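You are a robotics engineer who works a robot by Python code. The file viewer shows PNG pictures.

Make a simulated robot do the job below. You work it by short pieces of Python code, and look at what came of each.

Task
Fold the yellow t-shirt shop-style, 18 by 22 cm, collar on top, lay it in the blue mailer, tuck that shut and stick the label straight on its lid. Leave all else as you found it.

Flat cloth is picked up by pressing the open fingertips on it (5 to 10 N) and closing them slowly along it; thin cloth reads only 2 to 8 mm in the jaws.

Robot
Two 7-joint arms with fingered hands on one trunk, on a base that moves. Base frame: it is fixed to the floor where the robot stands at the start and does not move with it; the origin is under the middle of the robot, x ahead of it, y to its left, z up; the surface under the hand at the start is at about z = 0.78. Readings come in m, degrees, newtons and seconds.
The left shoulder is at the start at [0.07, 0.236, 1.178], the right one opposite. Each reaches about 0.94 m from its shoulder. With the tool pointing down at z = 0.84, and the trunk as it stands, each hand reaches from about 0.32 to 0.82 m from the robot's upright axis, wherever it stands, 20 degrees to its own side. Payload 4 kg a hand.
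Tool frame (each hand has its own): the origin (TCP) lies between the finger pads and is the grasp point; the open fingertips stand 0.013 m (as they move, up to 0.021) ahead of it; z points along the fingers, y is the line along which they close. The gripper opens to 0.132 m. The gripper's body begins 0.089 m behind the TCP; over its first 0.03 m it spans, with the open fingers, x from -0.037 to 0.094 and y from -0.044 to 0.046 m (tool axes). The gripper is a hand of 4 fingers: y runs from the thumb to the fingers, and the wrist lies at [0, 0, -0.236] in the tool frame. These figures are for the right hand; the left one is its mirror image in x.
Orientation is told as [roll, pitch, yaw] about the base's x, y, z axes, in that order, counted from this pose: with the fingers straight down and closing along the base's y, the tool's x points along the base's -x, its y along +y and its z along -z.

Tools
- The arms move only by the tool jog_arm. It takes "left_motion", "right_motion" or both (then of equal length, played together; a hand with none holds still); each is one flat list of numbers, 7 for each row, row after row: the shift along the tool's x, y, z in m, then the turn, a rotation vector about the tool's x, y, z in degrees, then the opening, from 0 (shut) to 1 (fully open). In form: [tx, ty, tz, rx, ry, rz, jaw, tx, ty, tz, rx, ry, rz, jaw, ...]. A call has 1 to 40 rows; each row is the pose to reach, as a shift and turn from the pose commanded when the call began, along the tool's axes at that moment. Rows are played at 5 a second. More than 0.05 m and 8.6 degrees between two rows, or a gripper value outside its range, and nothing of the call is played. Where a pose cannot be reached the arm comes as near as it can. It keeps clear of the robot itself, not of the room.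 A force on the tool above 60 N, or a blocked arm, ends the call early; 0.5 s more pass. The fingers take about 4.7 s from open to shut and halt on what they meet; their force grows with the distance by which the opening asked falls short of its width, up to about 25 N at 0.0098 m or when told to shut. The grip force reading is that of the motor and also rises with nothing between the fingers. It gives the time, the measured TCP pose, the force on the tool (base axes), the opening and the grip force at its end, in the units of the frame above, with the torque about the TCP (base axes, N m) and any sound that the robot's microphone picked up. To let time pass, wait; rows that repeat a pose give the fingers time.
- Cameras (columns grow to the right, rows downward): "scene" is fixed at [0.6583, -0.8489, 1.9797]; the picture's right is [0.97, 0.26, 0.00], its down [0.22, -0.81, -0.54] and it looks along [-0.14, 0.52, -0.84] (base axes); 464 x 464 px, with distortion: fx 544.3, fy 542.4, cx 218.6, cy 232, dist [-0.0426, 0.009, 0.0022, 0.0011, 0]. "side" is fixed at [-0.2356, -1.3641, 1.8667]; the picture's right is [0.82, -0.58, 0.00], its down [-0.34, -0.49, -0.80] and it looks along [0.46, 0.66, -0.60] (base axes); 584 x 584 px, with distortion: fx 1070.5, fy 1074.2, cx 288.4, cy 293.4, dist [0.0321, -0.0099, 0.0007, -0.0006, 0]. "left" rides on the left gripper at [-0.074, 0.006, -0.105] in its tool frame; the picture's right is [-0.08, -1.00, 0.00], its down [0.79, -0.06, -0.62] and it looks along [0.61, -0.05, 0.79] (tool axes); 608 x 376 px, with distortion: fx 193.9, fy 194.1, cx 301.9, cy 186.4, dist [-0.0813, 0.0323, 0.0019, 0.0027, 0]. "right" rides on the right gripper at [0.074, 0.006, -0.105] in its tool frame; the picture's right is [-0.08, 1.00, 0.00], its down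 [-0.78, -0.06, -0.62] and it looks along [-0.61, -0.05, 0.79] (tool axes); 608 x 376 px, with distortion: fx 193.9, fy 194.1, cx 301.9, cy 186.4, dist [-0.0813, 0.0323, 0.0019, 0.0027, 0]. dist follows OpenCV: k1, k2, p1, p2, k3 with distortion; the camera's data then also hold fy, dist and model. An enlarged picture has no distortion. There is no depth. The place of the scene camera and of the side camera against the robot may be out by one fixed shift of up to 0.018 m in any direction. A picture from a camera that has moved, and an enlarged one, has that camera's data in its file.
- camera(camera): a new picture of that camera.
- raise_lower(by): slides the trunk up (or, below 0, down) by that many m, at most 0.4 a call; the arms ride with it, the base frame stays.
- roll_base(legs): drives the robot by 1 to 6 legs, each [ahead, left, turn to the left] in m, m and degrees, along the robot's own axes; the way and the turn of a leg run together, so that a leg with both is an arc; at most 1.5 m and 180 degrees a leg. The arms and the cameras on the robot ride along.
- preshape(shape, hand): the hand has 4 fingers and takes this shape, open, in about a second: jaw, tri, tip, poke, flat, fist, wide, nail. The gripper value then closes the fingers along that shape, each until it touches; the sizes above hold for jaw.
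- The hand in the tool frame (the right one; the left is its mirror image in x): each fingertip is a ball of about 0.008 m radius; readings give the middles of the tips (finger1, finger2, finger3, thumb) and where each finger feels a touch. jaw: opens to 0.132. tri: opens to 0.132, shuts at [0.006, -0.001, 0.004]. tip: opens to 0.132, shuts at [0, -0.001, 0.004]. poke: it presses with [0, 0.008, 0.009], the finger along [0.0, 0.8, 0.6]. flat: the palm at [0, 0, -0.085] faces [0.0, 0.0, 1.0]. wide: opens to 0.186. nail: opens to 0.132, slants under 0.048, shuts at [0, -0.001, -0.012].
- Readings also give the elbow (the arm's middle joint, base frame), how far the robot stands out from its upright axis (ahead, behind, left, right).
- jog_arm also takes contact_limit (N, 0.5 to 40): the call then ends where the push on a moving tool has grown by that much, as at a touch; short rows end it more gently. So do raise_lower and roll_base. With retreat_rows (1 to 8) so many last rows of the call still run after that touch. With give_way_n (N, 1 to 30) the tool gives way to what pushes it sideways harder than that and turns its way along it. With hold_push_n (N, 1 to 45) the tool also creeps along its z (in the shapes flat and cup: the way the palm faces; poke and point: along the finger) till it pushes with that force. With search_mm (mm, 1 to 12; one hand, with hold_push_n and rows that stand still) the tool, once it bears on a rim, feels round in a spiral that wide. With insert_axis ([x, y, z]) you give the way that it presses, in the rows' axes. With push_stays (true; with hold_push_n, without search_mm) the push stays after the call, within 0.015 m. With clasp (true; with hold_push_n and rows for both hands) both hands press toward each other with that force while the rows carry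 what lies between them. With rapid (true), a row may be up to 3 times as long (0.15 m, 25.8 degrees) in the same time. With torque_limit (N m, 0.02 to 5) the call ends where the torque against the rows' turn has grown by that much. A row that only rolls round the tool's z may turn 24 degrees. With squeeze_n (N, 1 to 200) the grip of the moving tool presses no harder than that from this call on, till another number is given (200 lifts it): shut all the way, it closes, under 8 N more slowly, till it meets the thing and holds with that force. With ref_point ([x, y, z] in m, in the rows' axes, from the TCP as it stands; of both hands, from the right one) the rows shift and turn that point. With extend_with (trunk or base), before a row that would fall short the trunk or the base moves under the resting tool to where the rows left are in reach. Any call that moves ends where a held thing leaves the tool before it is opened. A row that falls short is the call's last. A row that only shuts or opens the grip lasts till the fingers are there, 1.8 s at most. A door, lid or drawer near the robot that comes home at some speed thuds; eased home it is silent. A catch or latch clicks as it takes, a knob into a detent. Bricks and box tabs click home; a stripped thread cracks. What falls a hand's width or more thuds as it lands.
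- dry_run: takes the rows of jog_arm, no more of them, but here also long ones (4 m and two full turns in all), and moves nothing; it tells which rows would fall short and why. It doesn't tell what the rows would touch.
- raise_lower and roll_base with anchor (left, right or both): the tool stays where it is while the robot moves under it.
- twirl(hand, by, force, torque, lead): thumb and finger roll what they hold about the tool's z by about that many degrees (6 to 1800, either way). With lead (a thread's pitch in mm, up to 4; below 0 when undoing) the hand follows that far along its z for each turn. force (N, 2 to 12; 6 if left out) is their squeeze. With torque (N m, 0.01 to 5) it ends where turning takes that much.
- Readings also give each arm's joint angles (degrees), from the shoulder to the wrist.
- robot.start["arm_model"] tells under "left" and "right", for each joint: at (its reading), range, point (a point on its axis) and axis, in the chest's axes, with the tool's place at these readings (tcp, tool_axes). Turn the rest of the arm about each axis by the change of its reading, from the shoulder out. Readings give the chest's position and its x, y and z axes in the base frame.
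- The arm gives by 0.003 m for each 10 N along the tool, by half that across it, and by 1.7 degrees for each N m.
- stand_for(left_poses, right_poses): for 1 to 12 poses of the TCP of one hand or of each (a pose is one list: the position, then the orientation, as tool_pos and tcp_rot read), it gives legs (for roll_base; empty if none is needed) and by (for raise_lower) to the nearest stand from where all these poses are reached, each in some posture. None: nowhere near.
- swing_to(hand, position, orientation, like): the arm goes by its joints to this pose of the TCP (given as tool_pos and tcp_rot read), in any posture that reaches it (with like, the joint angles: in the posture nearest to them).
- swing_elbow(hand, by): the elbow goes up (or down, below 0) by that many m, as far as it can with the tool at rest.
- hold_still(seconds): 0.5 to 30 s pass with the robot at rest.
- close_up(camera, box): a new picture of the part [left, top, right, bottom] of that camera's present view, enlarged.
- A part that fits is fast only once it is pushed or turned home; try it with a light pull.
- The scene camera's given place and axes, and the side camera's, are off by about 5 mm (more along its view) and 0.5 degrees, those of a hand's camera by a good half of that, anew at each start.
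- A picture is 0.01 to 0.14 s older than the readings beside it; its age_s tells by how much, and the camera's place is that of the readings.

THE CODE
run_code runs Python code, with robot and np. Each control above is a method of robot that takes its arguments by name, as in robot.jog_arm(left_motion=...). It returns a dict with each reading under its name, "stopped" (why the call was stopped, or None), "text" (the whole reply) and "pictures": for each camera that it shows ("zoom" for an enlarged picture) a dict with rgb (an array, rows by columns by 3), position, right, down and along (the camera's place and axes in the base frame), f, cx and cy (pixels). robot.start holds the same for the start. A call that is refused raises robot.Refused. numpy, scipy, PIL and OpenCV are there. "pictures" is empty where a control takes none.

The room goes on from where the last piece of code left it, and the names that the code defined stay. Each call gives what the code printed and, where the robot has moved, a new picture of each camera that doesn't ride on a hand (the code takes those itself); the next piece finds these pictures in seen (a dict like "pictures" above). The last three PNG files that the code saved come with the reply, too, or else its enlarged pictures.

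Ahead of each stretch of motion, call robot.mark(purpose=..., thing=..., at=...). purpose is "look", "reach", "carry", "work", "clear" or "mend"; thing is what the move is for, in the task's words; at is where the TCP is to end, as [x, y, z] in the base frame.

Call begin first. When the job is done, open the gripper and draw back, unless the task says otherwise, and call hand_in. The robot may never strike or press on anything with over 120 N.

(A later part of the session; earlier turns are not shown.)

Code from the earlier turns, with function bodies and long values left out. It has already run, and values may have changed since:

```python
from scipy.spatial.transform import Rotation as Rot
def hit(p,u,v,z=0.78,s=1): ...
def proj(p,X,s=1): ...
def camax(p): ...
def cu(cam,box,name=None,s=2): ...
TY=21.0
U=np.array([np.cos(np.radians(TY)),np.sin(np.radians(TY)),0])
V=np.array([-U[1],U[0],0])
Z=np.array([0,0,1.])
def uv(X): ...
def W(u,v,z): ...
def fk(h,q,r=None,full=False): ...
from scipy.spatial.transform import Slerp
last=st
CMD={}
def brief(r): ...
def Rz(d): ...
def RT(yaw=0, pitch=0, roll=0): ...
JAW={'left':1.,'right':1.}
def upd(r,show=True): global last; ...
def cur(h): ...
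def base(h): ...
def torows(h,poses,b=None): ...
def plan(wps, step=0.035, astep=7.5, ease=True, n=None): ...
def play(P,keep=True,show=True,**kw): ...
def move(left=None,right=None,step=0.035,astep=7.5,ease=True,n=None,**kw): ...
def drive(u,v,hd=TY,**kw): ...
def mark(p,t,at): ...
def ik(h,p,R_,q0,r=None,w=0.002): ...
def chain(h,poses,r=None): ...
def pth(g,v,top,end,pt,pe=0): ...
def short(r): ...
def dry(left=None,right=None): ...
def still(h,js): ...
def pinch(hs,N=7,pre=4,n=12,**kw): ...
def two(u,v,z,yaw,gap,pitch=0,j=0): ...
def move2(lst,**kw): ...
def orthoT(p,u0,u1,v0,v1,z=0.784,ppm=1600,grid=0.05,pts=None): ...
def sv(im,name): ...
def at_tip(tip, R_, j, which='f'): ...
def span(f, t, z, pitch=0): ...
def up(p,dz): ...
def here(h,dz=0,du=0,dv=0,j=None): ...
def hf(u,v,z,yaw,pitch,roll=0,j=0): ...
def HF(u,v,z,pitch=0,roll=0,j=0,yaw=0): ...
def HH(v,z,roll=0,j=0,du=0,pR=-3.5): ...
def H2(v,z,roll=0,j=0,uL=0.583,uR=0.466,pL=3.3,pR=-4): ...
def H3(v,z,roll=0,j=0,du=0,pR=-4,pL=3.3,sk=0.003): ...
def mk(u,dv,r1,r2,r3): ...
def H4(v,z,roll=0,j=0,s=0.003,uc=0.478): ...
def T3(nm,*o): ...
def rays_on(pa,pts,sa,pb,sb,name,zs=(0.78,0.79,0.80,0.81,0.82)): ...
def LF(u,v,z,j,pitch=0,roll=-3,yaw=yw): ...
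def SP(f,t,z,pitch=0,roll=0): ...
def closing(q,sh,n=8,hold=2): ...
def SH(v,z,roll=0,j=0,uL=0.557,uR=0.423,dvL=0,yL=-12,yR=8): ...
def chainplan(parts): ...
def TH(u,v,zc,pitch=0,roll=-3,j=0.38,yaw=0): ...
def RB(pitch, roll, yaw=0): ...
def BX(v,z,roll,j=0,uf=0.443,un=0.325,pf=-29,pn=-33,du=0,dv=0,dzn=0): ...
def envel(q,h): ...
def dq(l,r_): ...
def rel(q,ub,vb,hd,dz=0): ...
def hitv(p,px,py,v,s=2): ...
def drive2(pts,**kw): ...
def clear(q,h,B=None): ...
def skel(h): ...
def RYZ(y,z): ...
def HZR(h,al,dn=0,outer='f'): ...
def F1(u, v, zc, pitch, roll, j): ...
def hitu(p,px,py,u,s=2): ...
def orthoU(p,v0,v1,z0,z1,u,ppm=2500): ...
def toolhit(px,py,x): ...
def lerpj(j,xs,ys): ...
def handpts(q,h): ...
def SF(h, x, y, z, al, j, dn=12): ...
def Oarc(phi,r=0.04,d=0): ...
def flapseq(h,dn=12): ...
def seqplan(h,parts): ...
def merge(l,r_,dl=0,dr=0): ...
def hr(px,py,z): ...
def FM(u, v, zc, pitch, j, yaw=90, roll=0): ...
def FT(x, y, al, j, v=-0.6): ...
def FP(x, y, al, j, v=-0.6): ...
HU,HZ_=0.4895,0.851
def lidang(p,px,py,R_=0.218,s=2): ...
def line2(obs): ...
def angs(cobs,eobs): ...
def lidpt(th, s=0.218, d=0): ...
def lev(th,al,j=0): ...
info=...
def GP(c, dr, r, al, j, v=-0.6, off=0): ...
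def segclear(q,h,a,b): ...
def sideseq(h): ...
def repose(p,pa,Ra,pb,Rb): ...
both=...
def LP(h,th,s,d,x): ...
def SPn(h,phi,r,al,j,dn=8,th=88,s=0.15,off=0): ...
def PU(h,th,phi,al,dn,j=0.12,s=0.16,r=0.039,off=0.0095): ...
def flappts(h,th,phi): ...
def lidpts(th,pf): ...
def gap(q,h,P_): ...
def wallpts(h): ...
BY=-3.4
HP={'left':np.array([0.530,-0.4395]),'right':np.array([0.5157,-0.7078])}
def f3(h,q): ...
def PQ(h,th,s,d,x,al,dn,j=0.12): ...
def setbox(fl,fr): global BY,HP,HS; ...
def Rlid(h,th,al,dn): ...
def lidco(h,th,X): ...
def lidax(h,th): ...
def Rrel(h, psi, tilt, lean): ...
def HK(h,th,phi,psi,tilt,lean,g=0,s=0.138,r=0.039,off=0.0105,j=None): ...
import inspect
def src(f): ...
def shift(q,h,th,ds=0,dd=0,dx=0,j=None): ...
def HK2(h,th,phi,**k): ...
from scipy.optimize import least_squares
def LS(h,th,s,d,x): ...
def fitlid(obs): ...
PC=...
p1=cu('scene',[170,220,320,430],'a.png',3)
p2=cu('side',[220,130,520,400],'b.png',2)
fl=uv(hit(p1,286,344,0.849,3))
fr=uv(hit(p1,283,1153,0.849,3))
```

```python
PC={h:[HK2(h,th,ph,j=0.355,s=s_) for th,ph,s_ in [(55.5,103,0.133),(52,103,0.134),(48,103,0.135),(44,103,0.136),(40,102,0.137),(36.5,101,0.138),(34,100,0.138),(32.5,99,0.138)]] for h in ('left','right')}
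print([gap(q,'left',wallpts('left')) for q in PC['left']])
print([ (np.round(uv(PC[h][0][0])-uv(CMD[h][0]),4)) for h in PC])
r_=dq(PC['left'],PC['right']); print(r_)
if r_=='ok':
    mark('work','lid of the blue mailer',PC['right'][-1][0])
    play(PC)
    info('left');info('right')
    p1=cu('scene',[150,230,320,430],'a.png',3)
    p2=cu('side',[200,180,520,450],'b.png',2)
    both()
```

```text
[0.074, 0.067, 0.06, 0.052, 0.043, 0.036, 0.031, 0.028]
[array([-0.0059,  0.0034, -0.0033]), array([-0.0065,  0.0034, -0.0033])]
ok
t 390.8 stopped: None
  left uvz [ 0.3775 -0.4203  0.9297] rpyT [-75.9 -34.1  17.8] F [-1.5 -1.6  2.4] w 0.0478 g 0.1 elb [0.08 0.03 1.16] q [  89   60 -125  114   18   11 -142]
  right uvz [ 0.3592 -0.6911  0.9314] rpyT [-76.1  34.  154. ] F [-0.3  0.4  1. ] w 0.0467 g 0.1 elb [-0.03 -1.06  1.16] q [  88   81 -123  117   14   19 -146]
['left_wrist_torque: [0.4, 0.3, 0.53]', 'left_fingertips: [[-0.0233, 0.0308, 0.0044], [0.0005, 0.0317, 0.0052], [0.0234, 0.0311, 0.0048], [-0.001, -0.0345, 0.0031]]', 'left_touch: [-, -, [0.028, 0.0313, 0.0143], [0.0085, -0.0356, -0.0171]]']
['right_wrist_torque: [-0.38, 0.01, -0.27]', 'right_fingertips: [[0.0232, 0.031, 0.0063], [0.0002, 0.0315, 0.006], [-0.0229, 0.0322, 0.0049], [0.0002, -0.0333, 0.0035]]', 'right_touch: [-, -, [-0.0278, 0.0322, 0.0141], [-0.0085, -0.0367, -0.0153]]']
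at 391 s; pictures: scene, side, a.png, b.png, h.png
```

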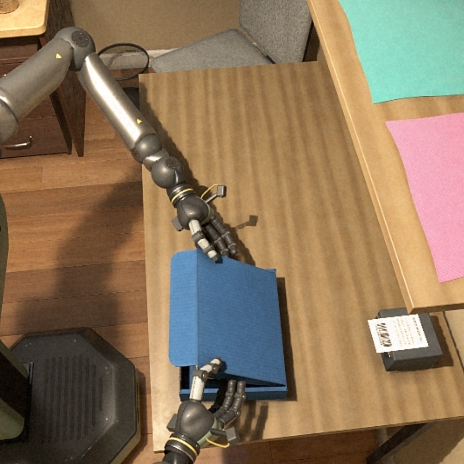

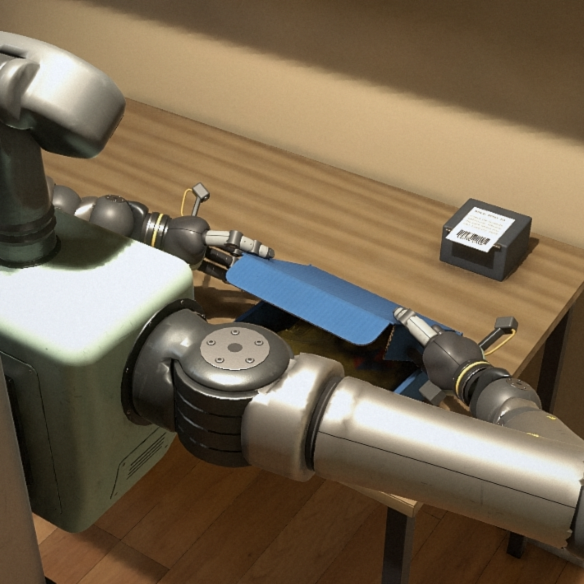

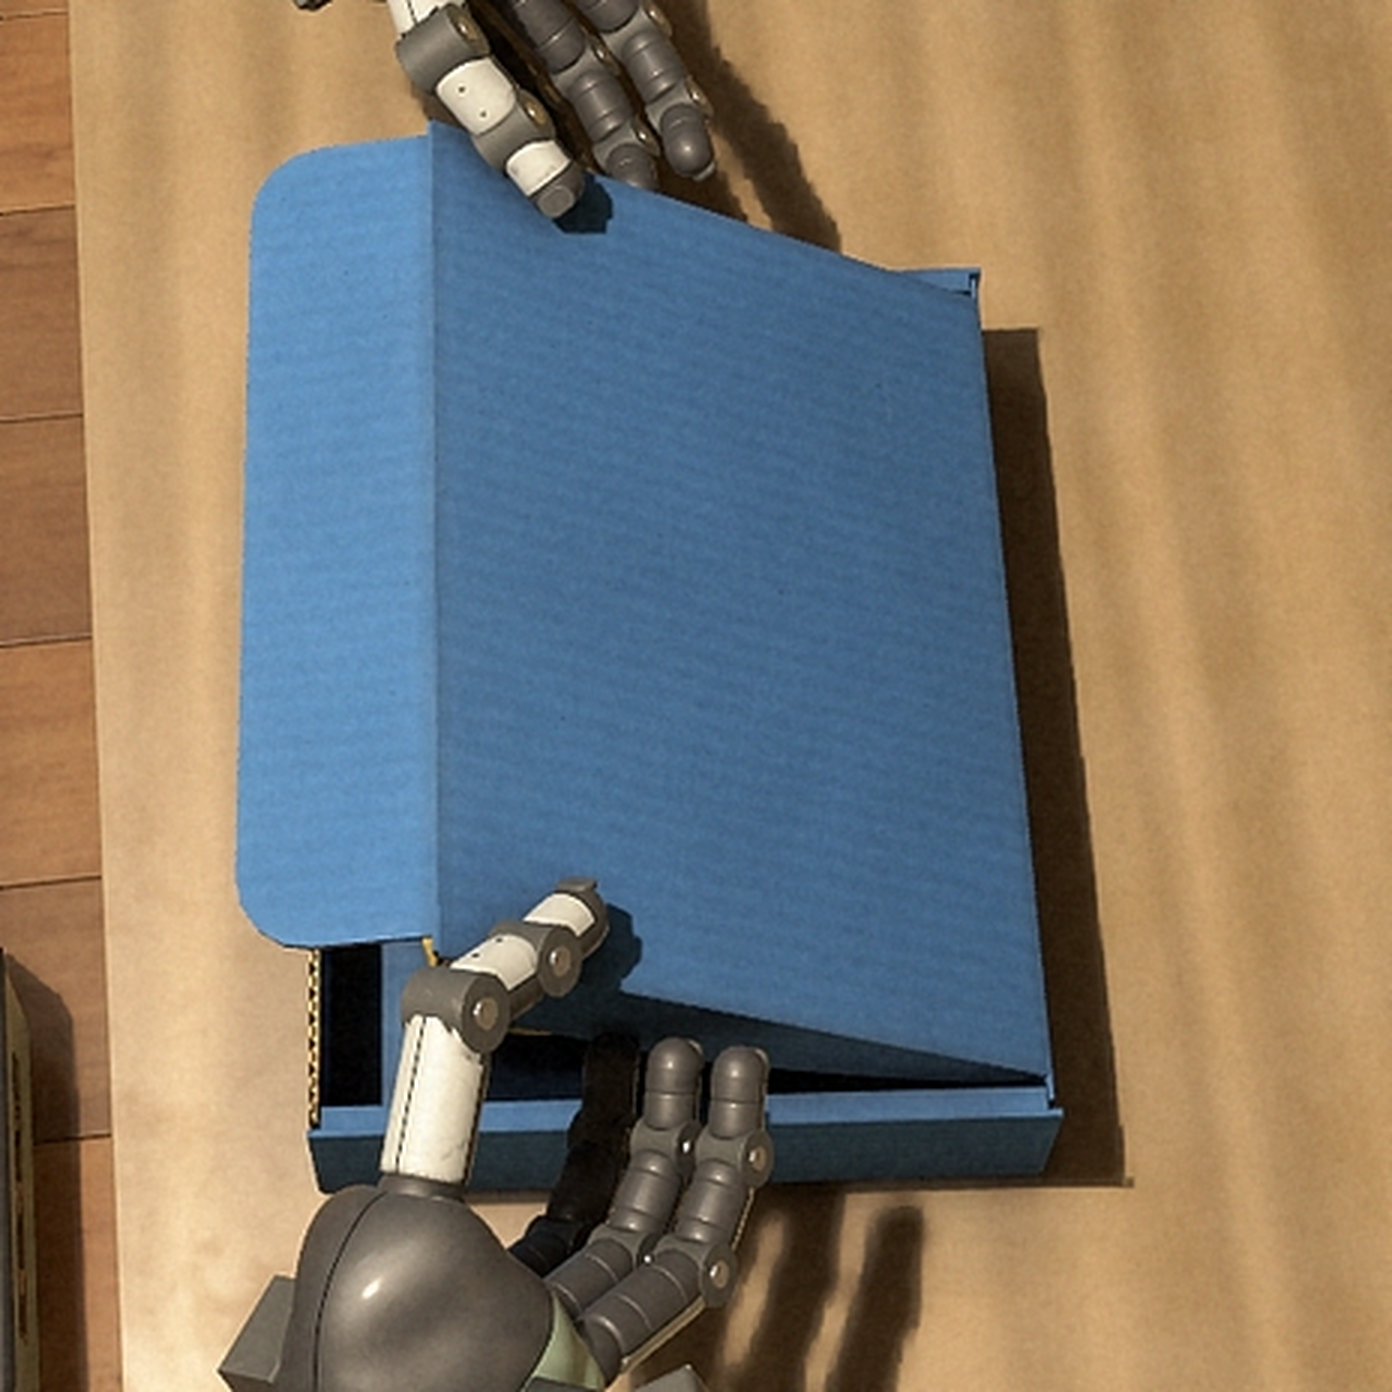

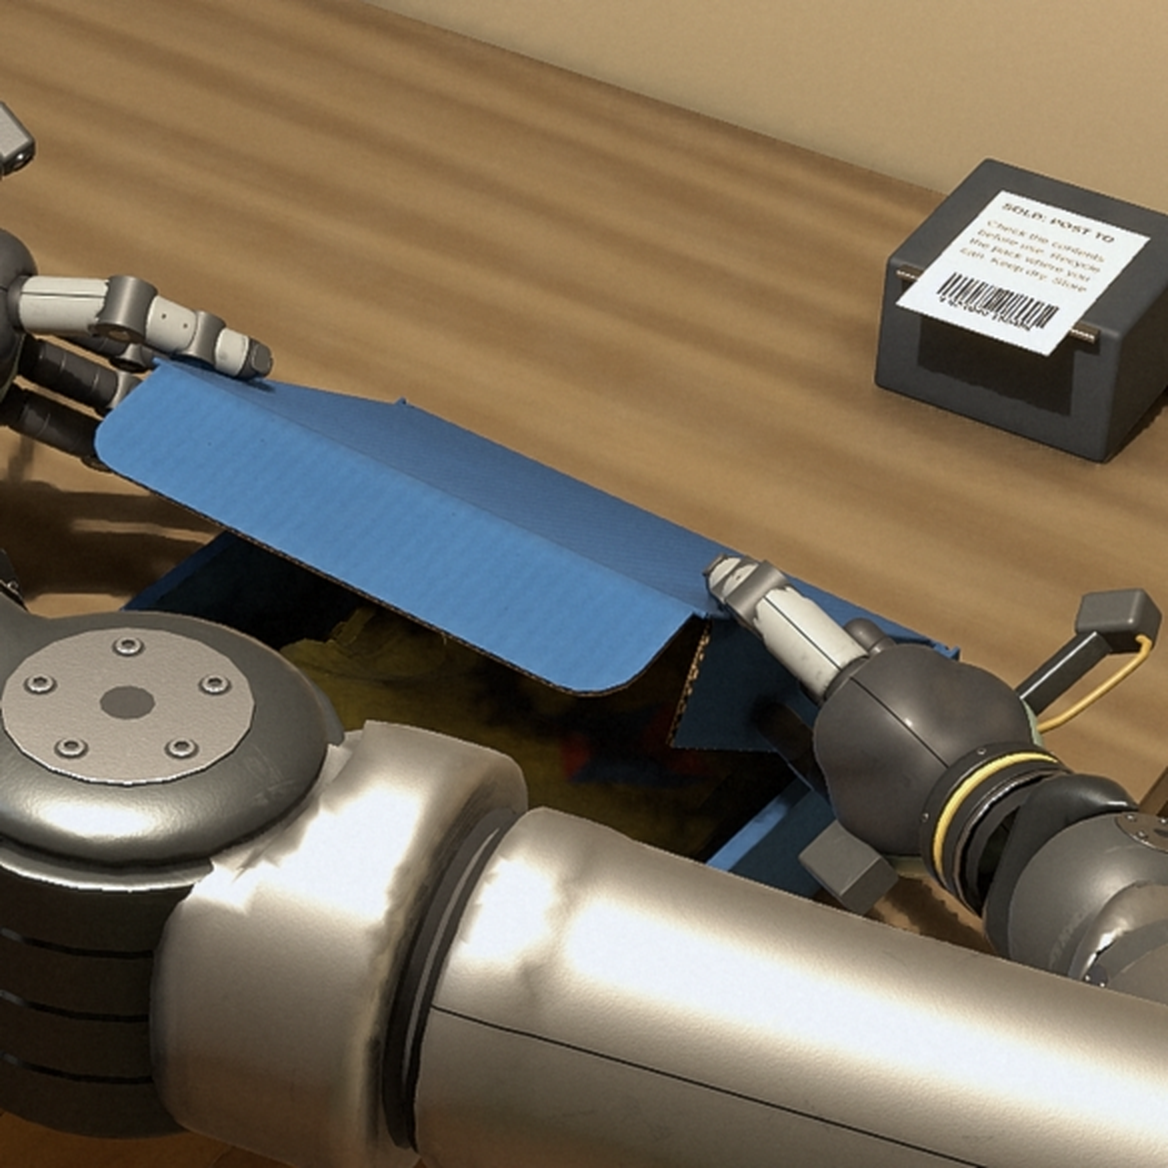

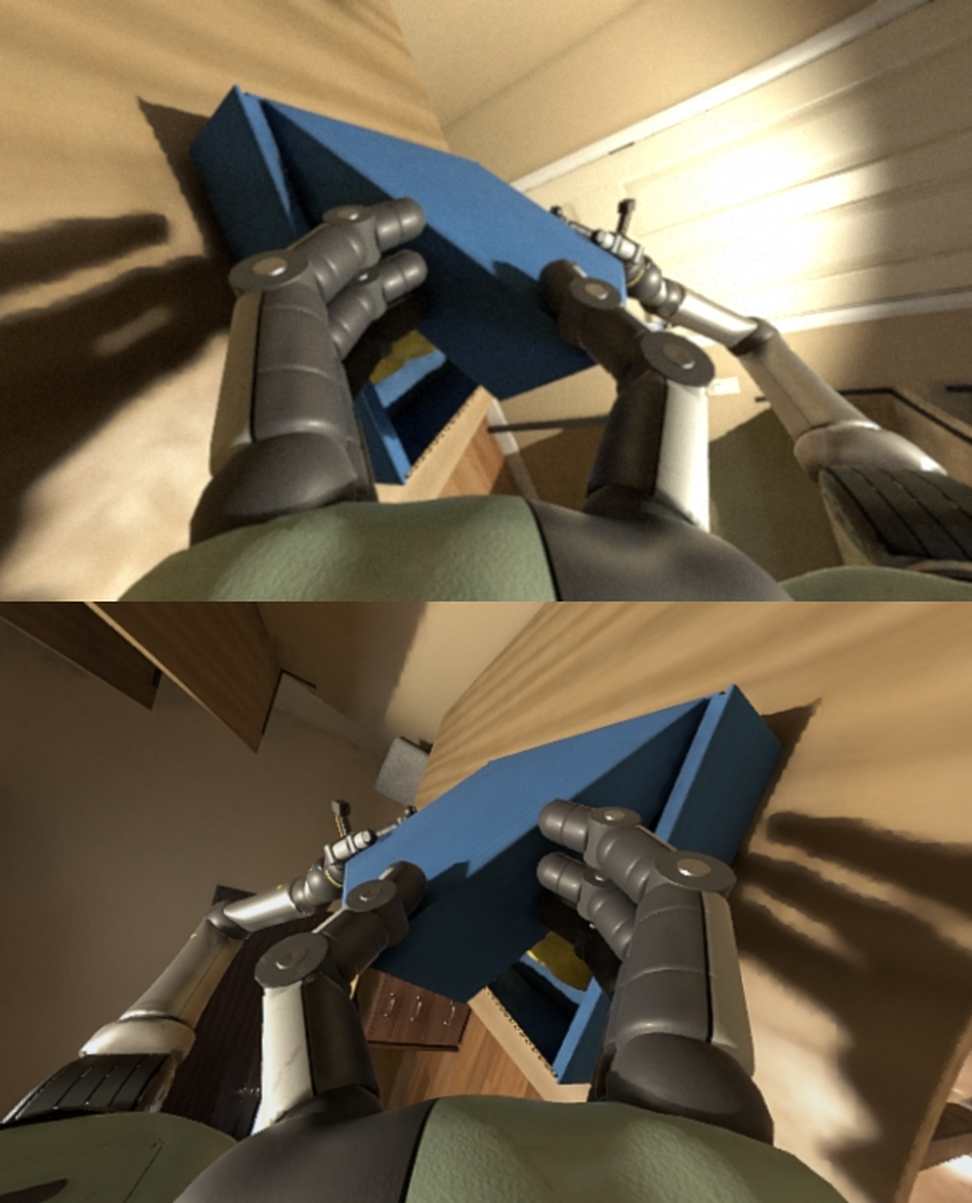

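```python
fr=uv(hit(p1,308,1131,0.849,3)); bl=uv(hit(p1,980,269,0.849,3)); br=uv(hit(p1,1062,1109,0.849,3))
print(fr,bl,br, np.degrees(np.arctan2(br[1]-fr[1],br[0]-fr[0])), np.degrees(np.arctan2(-(bl[0]-br[0]),bl[1]-br[1])))
fl=fr+(bl-br); setbox(fl,fr); print(BY,HS,HP)
print(fitlid([(p1,3,'c','left',431,122),(p1,3,'c','right',441,955)]))
print(fitlid([(p2,2,'c','left',157,359),(p2,2,'c','right',708,617),(p2,2,'f','right',672,746)]))
for h in ('left','right'):
    q=(*cur(h),JAW[h])
    for th in (32,33):
        print(h,th,'f3',lidco(h,th,f3(h,q)),'thumb',lidco(h,th,q[0]+q[1]@np.array([0,-0.034,0.004])))
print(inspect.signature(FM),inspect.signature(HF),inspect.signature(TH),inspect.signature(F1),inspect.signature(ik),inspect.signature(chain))
print(RT(90,-38,0)); print(np.stack([uv(RT(90,-38,0)[:,i]) for i in range(3)],1))
am=robot.start['arm_model']['right']; print({k:(v if not isinstance(v,(list,tuple)) else v) for k,v in am.items()} if isinstance(am,dict) else am)
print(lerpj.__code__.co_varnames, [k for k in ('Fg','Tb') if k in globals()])
```

```text
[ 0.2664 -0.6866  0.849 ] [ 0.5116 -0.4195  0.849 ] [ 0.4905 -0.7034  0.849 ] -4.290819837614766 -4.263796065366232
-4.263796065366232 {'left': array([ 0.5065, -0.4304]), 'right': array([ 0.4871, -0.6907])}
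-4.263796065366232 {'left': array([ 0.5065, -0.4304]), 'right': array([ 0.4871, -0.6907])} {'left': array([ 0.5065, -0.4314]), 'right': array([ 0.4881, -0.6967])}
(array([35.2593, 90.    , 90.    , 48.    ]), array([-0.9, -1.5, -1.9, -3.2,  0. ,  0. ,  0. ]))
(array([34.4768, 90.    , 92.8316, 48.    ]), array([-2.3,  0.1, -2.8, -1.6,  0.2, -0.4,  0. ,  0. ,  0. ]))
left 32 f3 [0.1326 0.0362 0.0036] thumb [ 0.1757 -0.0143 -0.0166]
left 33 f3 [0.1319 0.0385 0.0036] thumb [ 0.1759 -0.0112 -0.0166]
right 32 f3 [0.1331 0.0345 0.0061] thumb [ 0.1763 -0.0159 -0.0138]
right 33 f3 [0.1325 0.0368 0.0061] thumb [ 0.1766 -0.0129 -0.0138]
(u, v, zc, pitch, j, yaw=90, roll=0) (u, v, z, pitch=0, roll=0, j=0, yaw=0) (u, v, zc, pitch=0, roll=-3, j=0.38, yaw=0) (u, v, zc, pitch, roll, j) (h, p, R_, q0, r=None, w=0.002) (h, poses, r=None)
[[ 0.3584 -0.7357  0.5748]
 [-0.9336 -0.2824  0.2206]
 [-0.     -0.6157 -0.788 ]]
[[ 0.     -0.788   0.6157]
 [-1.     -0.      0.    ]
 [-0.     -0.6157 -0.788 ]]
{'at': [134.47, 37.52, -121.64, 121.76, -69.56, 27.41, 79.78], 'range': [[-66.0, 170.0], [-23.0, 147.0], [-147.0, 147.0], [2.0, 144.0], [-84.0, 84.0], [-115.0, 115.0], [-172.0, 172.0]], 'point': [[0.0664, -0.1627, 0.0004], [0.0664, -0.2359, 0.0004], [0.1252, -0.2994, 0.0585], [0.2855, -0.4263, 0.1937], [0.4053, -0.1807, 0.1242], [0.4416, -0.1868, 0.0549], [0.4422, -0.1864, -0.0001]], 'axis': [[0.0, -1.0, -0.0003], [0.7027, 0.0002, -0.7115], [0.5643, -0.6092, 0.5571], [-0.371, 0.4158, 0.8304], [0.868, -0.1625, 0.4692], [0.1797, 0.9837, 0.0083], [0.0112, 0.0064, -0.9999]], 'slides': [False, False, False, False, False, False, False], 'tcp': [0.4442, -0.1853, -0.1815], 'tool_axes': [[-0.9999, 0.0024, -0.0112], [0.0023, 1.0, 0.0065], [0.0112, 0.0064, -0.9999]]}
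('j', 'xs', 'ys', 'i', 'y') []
at 391 s; pictures: none, as the robot has not moved
```

```python
for j in (0.12,0.35,0.6,1.0):
    C,r=handpts((np.zeros(3),Rz(TY) if np.allclose(uv(Rz(TY)@np.array([1,0,0])),[1,0,0],atol=1e-3) else np.eye(3),j),'right')
    C=np.array(C); m=np.abs(C[:,0])<1e-6
    print(j,len(C)); print(np.c_[C[m],np.array(r)[m]][:,1:].T)
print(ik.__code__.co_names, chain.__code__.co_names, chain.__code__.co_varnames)
print(last['text'] if isinstance(last,dict) else type(last))
```

```text
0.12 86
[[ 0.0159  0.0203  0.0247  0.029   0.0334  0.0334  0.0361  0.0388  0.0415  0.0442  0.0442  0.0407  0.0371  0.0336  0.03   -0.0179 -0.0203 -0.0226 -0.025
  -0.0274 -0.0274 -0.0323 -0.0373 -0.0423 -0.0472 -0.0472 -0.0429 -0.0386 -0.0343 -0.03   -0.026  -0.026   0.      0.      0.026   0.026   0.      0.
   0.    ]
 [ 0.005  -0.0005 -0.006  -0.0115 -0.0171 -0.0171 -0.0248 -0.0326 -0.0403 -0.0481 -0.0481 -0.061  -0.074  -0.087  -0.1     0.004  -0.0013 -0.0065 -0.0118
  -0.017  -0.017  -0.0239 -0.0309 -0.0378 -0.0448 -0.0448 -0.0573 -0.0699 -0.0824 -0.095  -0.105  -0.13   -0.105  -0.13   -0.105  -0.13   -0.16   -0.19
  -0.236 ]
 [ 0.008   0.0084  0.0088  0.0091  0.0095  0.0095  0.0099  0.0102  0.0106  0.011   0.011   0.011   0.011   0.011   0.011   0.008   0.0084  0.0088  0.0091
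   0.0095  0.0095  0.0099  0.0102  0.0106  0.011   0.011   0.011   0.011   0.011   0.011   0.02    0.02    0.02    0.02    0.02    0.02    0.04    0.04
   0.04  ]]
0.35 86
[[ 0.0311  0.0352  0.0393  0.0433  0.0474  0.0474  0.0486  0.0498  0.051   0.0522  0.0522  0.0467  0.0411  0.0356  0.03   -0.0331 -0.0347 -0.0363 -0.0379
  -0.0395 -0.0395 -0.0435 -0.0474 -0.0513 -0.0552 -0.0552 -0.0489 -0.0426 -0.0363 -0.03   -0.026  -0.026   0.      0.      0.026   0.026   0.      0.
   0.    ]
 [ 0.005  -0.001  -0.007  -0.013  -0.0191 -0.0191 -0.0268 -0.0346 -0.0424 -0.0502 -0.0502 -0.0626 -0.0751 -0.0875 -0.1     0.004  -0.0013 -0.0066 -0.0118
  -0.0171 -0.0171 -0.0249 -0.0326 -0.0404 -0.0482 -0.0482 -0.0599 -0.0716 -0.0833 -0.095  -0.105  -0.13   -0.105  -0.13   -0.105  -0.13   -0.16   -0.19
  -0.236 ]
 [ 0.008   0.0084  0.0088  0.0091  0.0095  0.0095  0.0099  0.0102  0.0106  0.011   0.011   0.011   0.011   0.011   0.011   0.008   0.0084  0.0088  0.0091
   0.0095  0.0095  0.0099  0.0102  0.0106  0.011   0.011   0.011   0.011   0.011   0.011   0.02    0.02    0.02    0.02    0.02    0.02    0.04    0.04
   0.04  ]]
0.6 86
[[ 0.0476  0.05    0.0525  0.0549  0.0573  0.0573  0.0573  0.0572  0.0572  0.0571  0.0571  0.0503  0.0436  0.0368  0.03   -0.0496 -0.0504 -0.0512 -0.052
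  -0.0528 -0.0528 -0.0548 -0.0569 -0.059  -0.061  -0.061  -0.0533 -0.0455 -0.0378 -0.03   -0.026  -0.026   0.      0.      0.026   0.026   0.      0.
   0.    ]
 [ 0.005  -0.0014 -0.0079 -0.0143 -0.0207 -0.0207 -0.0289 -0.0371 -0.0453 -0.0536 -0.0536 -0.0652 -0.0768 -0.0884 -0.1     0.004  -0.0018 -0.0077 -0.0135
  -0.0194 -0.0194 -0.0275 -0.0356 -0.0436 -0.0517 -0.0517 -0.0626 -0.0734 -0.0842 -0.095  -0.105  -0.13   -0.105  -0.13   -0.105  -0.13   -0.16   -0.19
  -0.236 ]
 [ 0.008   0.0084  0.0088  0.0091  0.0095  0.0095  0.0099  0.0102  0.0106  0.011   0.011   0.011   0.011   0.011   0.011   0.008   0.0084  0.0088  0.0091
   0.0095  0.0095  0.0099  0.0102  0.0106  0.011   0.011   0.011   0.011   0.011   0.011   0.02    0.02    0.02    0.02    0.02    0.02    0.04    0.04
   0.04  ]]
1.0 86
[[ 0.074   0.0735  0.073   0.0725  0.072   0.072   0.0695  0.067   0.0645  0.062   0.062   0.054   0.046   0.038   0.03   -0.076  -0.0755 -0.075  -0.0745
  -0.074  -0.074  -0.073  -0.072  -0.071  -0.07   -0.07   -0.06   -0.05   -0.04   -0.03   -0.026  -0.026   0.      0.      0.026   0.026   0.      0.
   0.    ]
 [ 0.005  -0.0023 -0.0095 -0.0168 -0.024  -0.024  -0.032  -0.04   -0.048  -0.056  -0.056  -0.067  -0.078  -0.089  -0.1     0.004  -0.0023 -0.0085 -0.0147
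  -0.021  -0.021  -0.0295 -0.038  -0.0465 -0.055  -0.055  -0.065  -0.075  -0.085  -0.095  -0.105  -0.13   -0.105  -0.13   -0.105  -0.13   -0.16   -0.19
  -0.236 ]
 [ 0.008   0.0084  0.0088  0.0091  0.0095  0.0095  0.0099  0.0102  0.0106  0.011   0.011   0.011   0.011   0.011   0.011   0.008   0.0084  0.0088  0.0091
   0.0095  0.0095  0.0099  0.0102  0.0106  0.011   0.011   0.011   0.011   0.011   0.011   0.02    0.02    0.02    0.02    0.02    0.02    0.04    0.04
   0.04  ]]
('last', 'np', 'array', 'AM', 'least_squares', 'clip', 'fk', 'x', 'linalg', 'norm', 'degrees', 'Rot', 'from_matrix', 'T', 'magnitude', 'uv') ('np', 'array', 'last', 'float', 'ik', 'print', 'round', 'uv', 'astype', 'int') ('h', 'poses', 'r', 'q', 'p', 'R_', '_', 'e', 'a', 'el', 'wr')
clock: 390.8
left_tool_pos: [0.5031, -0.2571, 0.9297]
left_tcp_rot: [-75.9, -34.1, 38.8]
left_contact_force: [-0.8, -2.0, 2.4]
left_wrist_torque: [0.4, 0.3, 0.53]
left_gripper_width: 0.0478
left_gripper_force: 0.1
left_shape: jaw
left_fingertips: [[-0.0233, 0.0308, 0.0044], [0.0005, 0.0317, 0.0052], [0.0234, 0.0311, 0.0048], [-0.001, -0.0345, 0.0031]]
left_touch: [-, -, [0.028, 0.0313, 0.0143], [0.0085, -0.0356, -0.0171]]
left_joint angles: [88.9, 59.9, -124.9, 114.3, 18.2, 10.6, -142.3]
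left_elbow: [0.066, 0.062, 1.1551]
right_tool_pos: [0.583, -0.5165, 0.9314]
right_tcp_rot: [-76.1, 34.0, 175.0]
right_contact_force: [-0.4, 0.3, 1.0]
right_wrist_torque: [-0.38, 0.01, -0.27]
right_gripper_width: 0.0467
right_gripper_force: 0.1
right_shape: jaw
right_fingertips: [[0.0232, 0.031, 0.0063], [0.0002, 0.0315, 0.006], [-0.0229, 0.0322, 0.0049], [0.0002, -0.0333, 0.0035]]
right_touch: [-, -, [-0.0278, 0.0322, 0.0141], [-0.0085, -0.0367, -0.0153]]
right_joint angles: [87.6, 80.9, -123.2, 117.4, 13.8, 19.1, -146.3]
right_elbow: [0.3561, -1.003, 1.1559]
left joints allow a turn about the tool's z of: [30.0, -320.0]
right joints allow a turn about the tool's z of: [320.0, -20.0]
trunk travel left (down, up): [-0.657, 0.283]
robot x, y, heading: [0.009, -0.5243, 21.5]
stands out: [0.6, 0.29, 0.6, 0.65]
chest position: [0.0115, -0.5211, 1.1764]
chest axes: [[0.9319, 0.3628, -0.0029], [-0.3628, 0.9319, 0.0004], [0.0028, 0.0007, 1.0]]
at 391 s; pictures: none, as the robot has not moved
```

```python
def BAX():
    return Rz(BY)@U, Rz(BY)@V
def BP(h,a,b,w=0):
    bu,bv=BAX(); c=(HS['left']+HS['right'])/2+HP[h]-HS[h]
    return W(c[0],c[1],HZ_+b)-a*bu+w*bv
def bco(h,X):
    bu,bv=BAX(); d=X-BP(h,0,0,0); return np.array([-d@bu,d[2],d@bv])
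def about_thumb(h,th,psi,tilt,lean,s,x,d,j):
    R_=HK(h,th,100,psi,tilt,lean,j=j)[1]
    T=LP(h,th,s,d,x); return (T-R_@np.array([0,-0.010-0.066*j,0.004]),R_,j)
def flap_pt(th,phi,r,off=0.0098):
    t=np.radians(th);g=np.radians(phi-th)
    return np.array([0.218*np.cos(t)+r*np.cos(g)+off*np.sin(g),0.218*np.sin(t)-r*np.sin(g)+off*np.cos(g)])
def two(F,th,j,gT=0.0,w=0,h='right'):
    # middle fingertip centre at F=(a,b); thumb centre 0.0095+gT above the lid plane
    L=0.018+0.132*j; t=np.radians(th); n=np.array([-np.sin(t),np.cos(t)]); e=np.array([np.cos(t),np.sin(t)])
    dn=0.0095+gT-F@n; ds=-np.sqrt(L*L-dn*dn); T=F+dn*n+ds*e
    two.s=T@e
    bu,bv=BAX(); y=BP(h,*F,w)-BP(h,*T,w); y/=np.linalg.norm(y)
    x=-bv; z=np.cross(x,y); R_=np.stack([x,y,z],1)
    R_=R_@Rot.from_rotvec([np.arctan2(0.001,L)*-1,0,0]).as_matrix()
    two.pitch=np.degrees(np.arctan2(-(R_[:,2]@bu),-R_[2,2]))
    return (BP(h,*F,w)-R_@np.array([0,0.008+0.066*j,0.005]),R_,j)
# stretch 1
S1={}
for h in ('left','right'):
    L=[HK2(h,th,ph,j=0.355,s=0.133) for th,ph in [(31.5,99),(29,98),(26.5,97)]]
    L+=[about_thumb(h,th,60,tl,20,0.177,x,d,0.355) for th,tl,x,d in [(25,31,-0.016,-0.0105),(23,37,-0.017,-0.010),(21,43,-0.018,-0.0095),(19.8,47,-0.018,-0.0095),(19.5,48,-0.018,-0.0095)]]
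    S1[h]=L
    print(h,[gap(q,h,wallpts(h)) for q in L],[lidco(h,th,f3(h,q)) for q,th in zip(L[2:],(26.5,25,23,21,19.8,19.5))])
print(dq(S1['left'],S1['right']))
JF=0.39
FR=[]
for th,ph,r in [(19.5,42,0.04),(19.5,55,0.039),(19.3,68,0.038),(19,80,0.038),(18.5,91,0.038),(18,101,0.038),(17.5,108,0.038),(15,107,0.037),(12.5,104,0.034)]:
    q=two(flap_pt(th,ph,r),th,JF); FR.append(q); print(th,ph,flap_pt(th,ph,r),'s %.3f pitch %.1f'%(two.s,two.pitch),uv(q[0]))
chain('right',S1['right'][-1:]+FR[:1]+FR[6:7]+FR[-1:])
```

```text
left [0.023, 0.018, 0.012, 0.014, 0.013, 0.011, 0.012, 0.013] [array([0.133 , 0.04  , 0.0057]), array([0.1356, 0.038 , 0.0099]), array([0.1382, 0.037 , 0.015 ]), array([0.1414, 0.0356, 0.0198]), array([0.1437, 0.0343, 0.0234]), array([0.1444, 0.0339, 0.0243])]
right [0.023, 0.018, 0.012, 0.014, 0.013, 0.011, 0.012, 0.013] [array([0.133 , 0.04  , 0.0057]), array([0.1356, 0.038 , 0.0099]), array([0.1382, 0.037 , 0.015 ]), array([0.1414, 0.0356, 0.0198]), array([0.1437, 0.0343, 0.0234]), array([0.1444, 0.0339, 0.0243])]
ok
19.5 42 [0.2462 0.0665] s 0.191 pitch -4.3 [ 0.2854 -0.5507  0.925 ]
19.5 55 [0.2429 0.0581] s 0.189 pitch -10.7 [ 0.2876 -0.5509  0.9203]
19.3 68 [0.2382 0.05  ] s 0.185 pitch -16.1 [ 0.2912 -0.5511  0.9151]
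19 80 [0.2331 0.0425] s 0.181 pitch -20.8 [ 0.295  -0.5514  0.9101]
18.5 91 [0.2275 0.0359] s 0.177 pitch -24.0 [ 0.2996 -0.5518  0.9052]
18 101 [0.2217 0.0308] s 0.171 pitch -25.6 [ 0.3049 -0.5521  0.901 ]
17.5 108 [0.2174 0.0275] s 0.166 pitch -26.1 [ 0.309  -0.5525  0.8978]
15 107 [0.2191 0.0191] s 0.166 pitch -27.6 [ 0.3068 -0.5523  0.8902]
12.5 104 [0.2217 0.0129] s 0.166 pitch -26.9 [ 0.3044 -0.5521  0.8837]
r [ 0.336 -0.695  0.903] [ 101   81 -145  131   21  -10 -170] err 0.002 1.4 elb [-0.03 -1.07  1.17] wr [ 0.16 -0.83  0.98]
r [ 0.285 -0.551  0.925] [   8   -1  -25  132    0 -113 -150] err 0.045 23.3 elb [-0.03 -0.7   0.84] wr [ 0.19 -0.59  1.09]
r [ 0.309 -0.552  0.898] [  17    9  -36  130    0 -113 -139] err 0.011 5.5 elb [ 0.02 -0.76  0.85] wr [ 0.19 -0.56  1.09]
r [ 0.304 -0.552  0.884] [  16   10  -37  130    0 -113 -138] err 0.007 3.7 elb [ 0.01 -0.77  0.85] wr [ 0.19 -0.55  1.08]
at 391 s; pictures: scene, side
```

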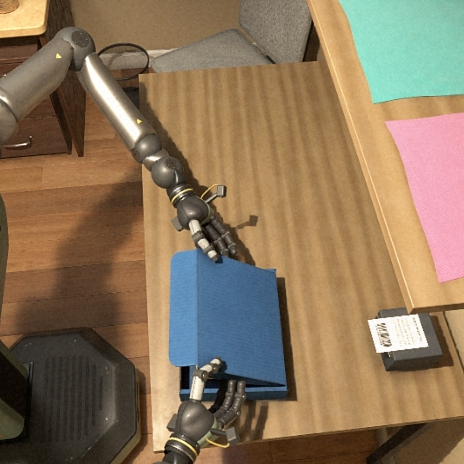

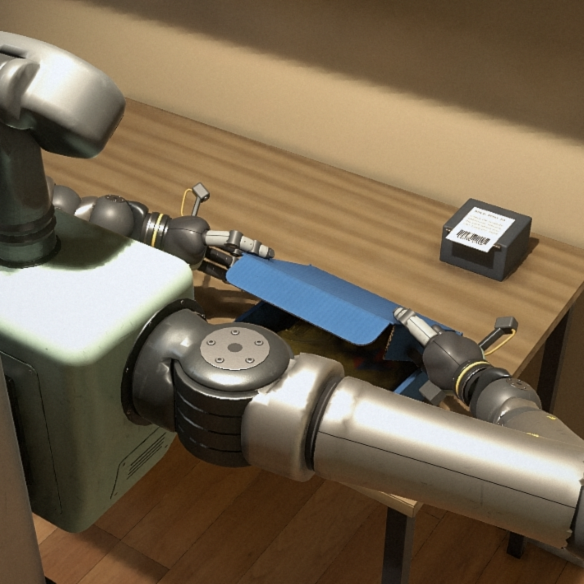

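```python
Rc=S1['right'][2][1]; Rt=FR[0][1]
rv=Rot.from_matrix(Rt@Rc.T).as_rotvec(degrees=True); print('rel rot world uv',uv(rv),np.linalg.norm(rv))
print('cur axes\n',np.stack([uv(Rc[:,i]) for i in range(3)],1))
print('S1 end axes\n',np.stack([uv(S1['right'][-1][1][:,i]) for i in range(3)],1))
def lin(qa,qb,n,lift=0):
    sl=Slerp([0,1],Rot.from_matrix([qa[1],qb[1]]))
    return [(qa[0]+(qb[0]-qa[0])*t+Z*lift*np.sin(np.pi*t),sl(t).as_matrix(),qa[2]+(qb[2]-qa[2])*t) for t in np.arange(1,n+1)/n]
pathR=S1['right']+lin(S1['right'][-1],FR[0],20,0.06)+FR[1:]
print(dq([S1['left'][min(i,7)] for i in range(len(pathR))],pathR))
chain('right',pathR[::3])
```

```text
rel rot world uv [ -5.5342  87.0597 -80.0758] 118.41522764209246
cur axes
 [[ 0.6788  0.4674  0.5663]
 [-0.3614 -0.4586  0.8118]
 [ 0.6392 -0.7558 -0.1424]]
S1 end axes
 [[ 0.5309  0.3781  0.7584]
 [-0.2691 -0.7734  0.574 ]
 [ 0.8036 -0.5088 -0.3089]]
right hand would fall short: row 12, 13, 14, 15, 16, 17, 18, 19, 20, 21, 22, 23, 24, 25 (row 12: joint 4 at its end (1 is at the shoulder); short by 0
r [ 0.355 -0.689  0.925] [  86   80 -124  117   16   19 -148] err 0.000 0.0 elb [-0.02 -1.06  1.15] wr [ 0.22 -0.88  0.97]
r [ 0.346 -0.691  0.913] [  84   81 -126  120   19   12 -158] err 0.000 0.0 elb [-0.03 -1.06  1.15] wr [ 0.2  -0.87  0.96]
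r [ 0.336 -0.694  0.904] [ 101   81 -145  130   21   -9 -170] err 0.001 0.9 elb [-0.03 -1.07  1.16] wr [ 0.16 -0.83  0.98]
r [ 0.331 -0.68   0.924] [ 104   81 -143  139   15  -27 -160] err 0.000 0.0 elb [-0.03 -1.07  1.17] wr [ 0.14 -0.79  1.02]
r [ 0.323 -0.659  0.951] [  11   34    2  142  -82  -46 -127] err 0.014 2.1 elb [-0.02 -0.92  0.9 ] wr [ 0.15 -0.74  1.07]
r [ 0.316 -0.637  0.969] [ 89  52 -81 142 -82 -38 -53] err 0.015 3.0 elb [ 0.13 -0.98  1.18] wr [ 0.17 -0.68  1.13]
r [ 0.308 -0.615  0.975] [ 113   37 -101  141  -82  -24  -21] err 0.000 0.0 elb [ 0.17 -0.91  1.29] wr [ 0.16 -0.64  1.16]
r [ 0.301 -0.594  0.967] [ 115   30 -101  133  -82  -10   -9] err 0.000 0.0 elb [ 0.18 -0.87  1.3 ] wr [ 0.19 -0.6   1.18]
r [ 0.293 -0.572  0.949] [ 112   25 -100  123  -82    1   -1] err 0.000 0.0 elb [ 0.2  -0.84  1.29] wr [ 0.23 -0.57  1.18]
r [ 0.285 -0.551  0.925] [ 107   22 -100  113  -81    9    5] err 0.000 0.0 elb [ 0.21 -0.83  1.27] wr [ 0.27 -0.55  1.16]
r [ 0.295 -0.551  0.91 ] [ 108   20 -103  123  -82  -10   17] err 0.000 0.0 elb [ 0.22 -0.81  1.27] wr [ 0.21 -0.55  1.13]
r [ 0.309 -0.552  0.898] [ 107   18 -106  124  -81  -17   20] err 0.000 0.0 elb [ 0.22 -0.81  1.26] wr [ 0.21 -0.54  1.11]
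at 391 s; pictures: scene, side
```

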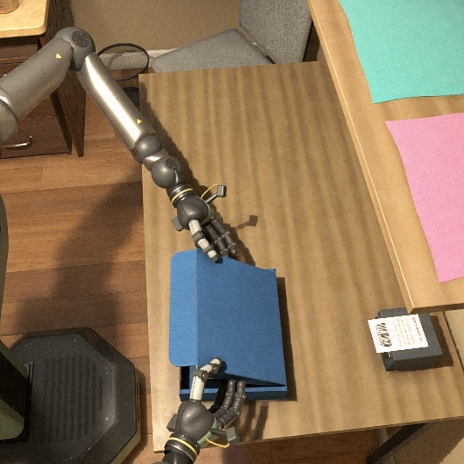

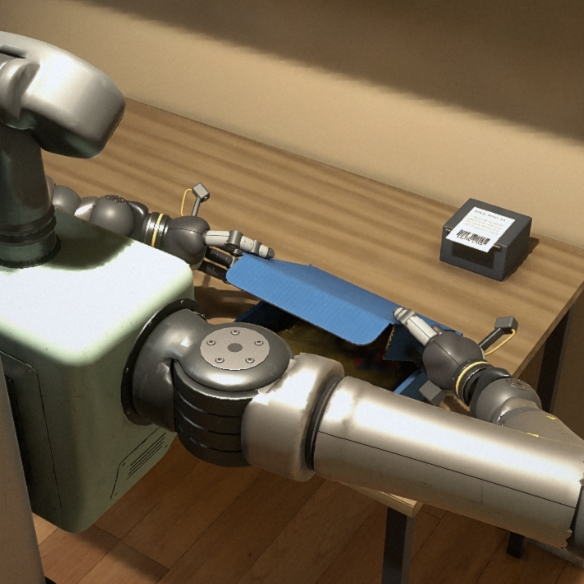

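```python
def Rw(ax,deg): return Rot.from_rotvec(np.radians(deg)*np.array(ax)).as_matrix()
def Ruv(z,y):
    z=W(*z); z/=np.linalg.norm(z); y=W(*y); y-=z*(y@z); y/=np.linalg.norm(y); return np.stack([np.cross(y,z),y,z],1)
def from_(h,q0,w,**k):
    sb,sj=CMD[h],JAW[h]; CMD[h]=(q0[0],q0[1]); JAW[h]=q0[2]
    try: return plan({h:w},**k)[h]
    finally: CMD[h]=sb; JAW[h]=sj
print(W(1,0,0),U)
q0=S1['right'][2]
w1=(q0[0]+Z*0.015-V*0.028, Rw(Z,14)@Rw(U,-10)@q0[1],0.36)
w2=(W(0.335,-0.69,0.985),Ruv((0.08,0.66,-0.75),(-0.45,-0.65,-0.6)),0.38)
w3=(W(0.30,-0.60,0.975),Ruv((0.03,0.25,-0.97),(-0.95,-0.25,-0.1)),JF)
w4=(FR[0][0]+Z*0.014,FR[0][1],JF)
R2=from_('right',q0,[w1,w2,w3,w4],step=0.03,astep=7.5)
pathR=S1['right'][:3]+R2
print(len(pathR))
ths=[31.5,29,26.5,25,23,21,19.8,19.5]+[19.5]*40
print([(gap(q,'right',lidpts(t,48)),gap(q,'right',wallpts('right'))) for q,t in zip(pathR,ths)])
pl_=[S1['left'][min(i,7)] for i in range(len(pathR)+len(FR))]
print(dq(pl_,pathR+FR))
chain('right',(pathR+FR)[::3])
```

```text
[0.9336 0.3584 0.    ] [0.9336 0.3584 0.    ]
27
[(-0.001, 0.023), (-0.001, 0.018), (-0.0, 0.012), (0.007, 0.017), (0.016, 0.027), (0.029, 0.039), (0.031, 0.045), (0.031, 0.052), (0.031, 0.06), (0.032, 0.068), (0.033, 0.076), (0.035, 0.085), (0.036, 0.093), (0.038, 0.098), (0.039, 0.099), (0.039, 0.099), (0.038, 0.099), (0.036, 0.099), (0.033, 0.1), (0.03, 0.102), (0.028, 0.105), (0.028, 0.11), (0.031, 0.116), (0.03, 0.12), (0.025, 0.123), (0.019, 0.127), (0.014, 0.13)]
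ok
r [ 0.355 -0.689  0.925] [  86   80 -124  117   16   19 -148] err 0.000 0.0 elb [-0.02 -1.06  1.15] wr [ 0.22 -0.88  0.97]
r [ 0.349 -0.696  0.916] [  85   80 -125  115   19   23 -154] err 0.000 0.0 elb [-0.02 -1.06  1.15] wr [ 0.22 -0.89  0.96]
r [ 0.349 -0.718  0.934] [  96   82 -121  111   -6   33 -155] err 0.000 0.0 elb [-0.03 -1.07  1.17] wr [ 0.26 -0.92  1.01]
r [ 0.346 -0.712  0.957] [ 105   81 -116  115  -26   27 -135] err 0.000 0.0 elb [-0.03 -1.06  1.18] wr [ 0.27 -0.9   1.08]
r [ 0.341 -0.702  0.978] [ 112   75 -113  115  -41   28 -112] err 0.000 0.0 elb [ 0.01 -1.05  1.21] wr [ 0.29 -0.87  1.13]
r [ 0.334 -0.687  0.985] [ 115   67 -111  112  -52   31  -91] err 0.000 0.0 elb [ 0.05 -1.03  1.23] wr [ 0.31 -0.84  1.17]
r [ 0.321 -0.656  0.983] [ 117   59 -109  118  -58   22  -63] err 0.000 0.0 elb [ 0.08 -1.01  1.26] wr [ 0.3  -0.77  1.19]
r [ 0.304 -0.612  0.977] [ 118   45 -107  118  -65   20  -33] err 0.000 0.0 elb [ 0.13 -0.95  1.29] wr [ 0.29 -0.68  1.2 ]
r [ 0.291 -0.569  0.956] [ 117   29 -106  116  -72   16   -4] err 0.000 0.0 elb [ 0.18 -0.87  1.31] wr [ 0.27 -0.59  1.19]
r [ 0.285 -0.551  0.925] [ 114   21 -108  114  -73   13    7] err 0.000 0.0 elb [ 0.2  -0.82  1.31] wr [ 0.27 -0.55  1.16]
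r [ 0.295 -0.551  0.91 ] [ 114   18 -110  124  -74   -7   19] err 0.000 0.0 elb [ 0.21 -0.8   1.31] wr [ 0.21 -0.55  1.13]
r [ 0.309 -0.552  0.898] [ 113   16 -113  124  -74  -15   21] err 0.000 0.0 elb [ 0.21 -0.79  1.3 ] wr [ 0.21 -0.54  1.11]
at 391 s; pictures: scene, side
```

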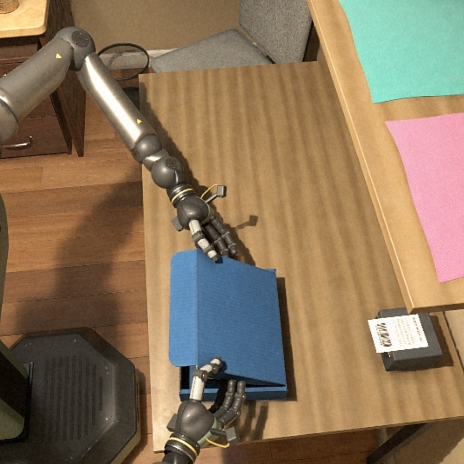

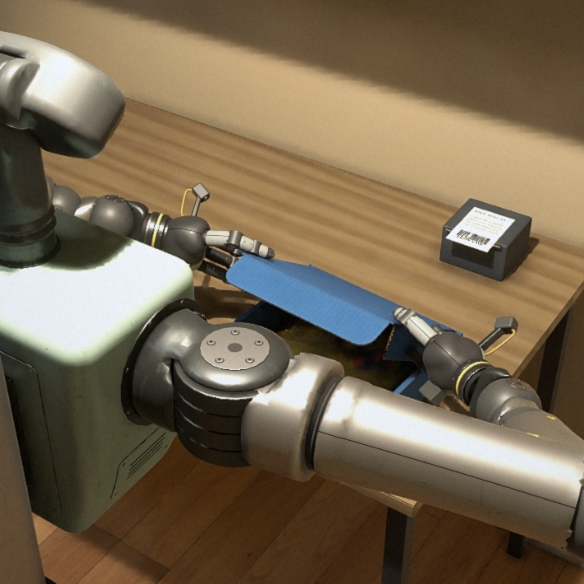

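```python
def backpts(th,h='left'):
    P_=[]
    for w in np.arange(-0.14,0.141,0.004):
        for b in np.arange(-0.07,0.0001,0.002): P_.append(uv(BP(h,-0.0037,b,w)))
        for s in np.arange(0,0.08,0.003): P_.append(uv(BP(h,s*np.cos(np.radians(th))-0.0015*np.sin(np.radians(th)),s*np.sin(np.radians(th))+0.0015,w)))
    return np.array(P_)
BK=backpts(19.5)
def contact(q,h,P_):
    C,r=handpts(q,h); C=np.array(C); r=np.array(r)
    D=np.linalg.norm(C[:,None]-P_[None],axis=2)-r[:,None]
    i,k=np.unravel_index(D.argmin(),D.shape); return D[i,k],i,P_[k]
def stop_pose(R_,j,b=-0.02,w=0.0):
    lo,hi=-0.06,-0.008
    for _ in range(10):
        a=(lo+hi)/2
        q=(BP('left',a,b,w)-R_@np.array([0.023,0.008+0.066*j,0.005]),R_,j)
        d,i,p=contact(q,'left',BK)
        if d>0: lo=a
        else: hi=a
    return q,a,i,bco('left',W(*p))
for zz,yy in [((0.30,-0.32,-0.9),(0,1,0)),((0.3,-0.45,-0.84),(-0.15,1,0)),((0.2,-0.45,-0.87),(-0.3,1,0))]:
    Rb=Rz(BY)@Ruv(zz,yy)
    q,a,i,p=stop_pose(Rb,0.355); print(zz,yy,uv(q[0]),'a %.4f'%a,i,p,'thumb',bco('left',q[0]+Rb@[0,-0.0334,0.004]),'f1',bco('left',q[0]+Rb@[-0.023,0.0314,0.005]))
Rb=Rz(BY)@Ruv((0.3,-0.45,-0.84),(-0.15,1,0)); QB=stop_pose(Rb,0.355)[0]
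Rl=S1['left'][2][1]; sl=Slerp([0,1],Rot.from_matrix([Rl,Rb])); print('angle',Rot.from_matrix(Rb@Rl.T).magnitude()*57.3)
def thumb_at(h,th,R_,s,x,d,j): return (LP(h,th,s,d,x)-R_@np.array([0,-0.010-0.066*j,0.004]),R_,j)
L2=[thumb_at('left',th,sl(t).as_matrix(),0.177,x,d,0.355) for th,t,x,d in [(25,0.1,-0.015,-0.0105),(23,0.2,-0.016,-0.010),(21,0.29,-0.017,-0.0095),(19.5,0.35,-0.018,-0.0095),(19,0.37,-0.018,-0.0095)]]
print([gap(q,'left',wallpts('left')) for q in L2],[lidco('left',t,f3('left',q)) for q,t in zip(L2,(25,23,21,19.5,19))])
pathL=S1['left'][:3]+L2
L3=from_('left',L2[-1],[(L2[-1][0]+Z*0.025+U*0.02,sl(0.5).as_matrix(),0.355),(QB[0]+Z*0.05+U*0.005+V*0.02,Rb,0.355),(QB[0]+U*0.006,Rb,0.355)],step=0.03)
print([gap(q,'left',np.r_[BK,lidpts(19.5,48)]) for q in L3])
n=len(pathR); fullL=[pathL[min(i,7)] for i in range(n)]
print(dq(fullL[:12]+L3,pathR[:12]+[pathR[11]]*len(L3)))
chain('left',(pathL+L3)[::3]+L3[-1:])
```

```text
(0.3, -0.32, -0.9) (0, 1, 0) [ 0.5323 -0.5924  0.8523] a -0.0206 36 [-0.0037  0.      0.028 ] thumb [-0.0356  0.0078 -0.0611] f1 [-0.0643 -0.0054 -0.    ]
(0.3, -0.45, -0.84) (-0.15, 1, 0) [ 0.5401 -0.587   0.8561] a -0.0246 37 [-0.0037  0.      0.036 ] thumb [-0.0463  0.0176 -0.0534] f1 [-0.0685 -0.0078  0.0066]
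(0.2, -0.45, -0.87) (-0.3, 1, 0) [ 0.5473 -0.5831  0.8523] a -0.0242 37 [-0.0037  0.      0.032 ] thumb [-0.0601  0.0141 -0.0478] f1 [-0.0682 -0.0167  0.0132]
angle 50.65218053934853
[0.012, 0.008, 0.004, 0.001, 0.001] [array([0.1388, 0.0416, 0.0087]), array([0.1448, 0.0441, 0.0118]), array([0.1507, 0.0458, 0.0145]), array([0.1549, 0.0462, 0.0158]), array([0.1563, 0.0463, 0.0166])]
[0.011, 0.016, 0.011, -0.001, -0.002, 0.007, 0.015, 0.022, 0.027, 0.029, 0.022, 0.009, 0.004]
ok
l [ 0.374 -0.419  0.925] [  87   60 -125  113   20   12 -144] err 0.000 0.0 elb [0.08 0.03 1.15] wr [ 0.27 -0.21  0.97]
l [ 0.364 -0.416  0.911] [  88   60 -127  115   19    8 -148] err 0.000 0.0 elb [0.08 0.03 1.15] wr [ 0.26 -0.21  0.96]
l [ 0.352 -0.414  0.896] [  95   61 -128  121    4    0 -142] err 0.000 0.0 elb [0.08 0.04 1.18] wr [ 0.25 -0.23  1.  ]
l [ 0.372 -0.414  0.92 ] [ 104   58 -126  120   -8   -1 -131] err 0.000 0.0 elb [0.09 0.03 1.21] wr [ 0.28 -0.24  1.05]
l [ 0.446 -0.452  0.919] [ 105   41 -122  104  -18    4 -118] err 0.000 0.0 elb [ 0.16 -0.05  1.24] wr [ 0.36 -0.3   1.08]
l [ 0.521 -0.524  0.913] [ 104   19 -119   79  -27   14 -110] err 0.000 0.0 elb [ 0.22 -0.17  1.24] wr [ 0.45 -0.39  1.1 ]
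l [ 0.546 -0.575  0.894] [ 101    3 -122   60  -33   23 -107] err 0.000 0.0 elb [ 0.23 -0.26  1.23] wr [ 0.48 -0.46  1.09]
l [ 0.546 -0.587  0.856] [  97    1 -123   56  -31   22 -108] err 0.000 0.0 elb [ 0.24 -0.27  1.2 ] wr [ 0.48 -0.48  1.05]
at 391 s; pictures: scene, side
```

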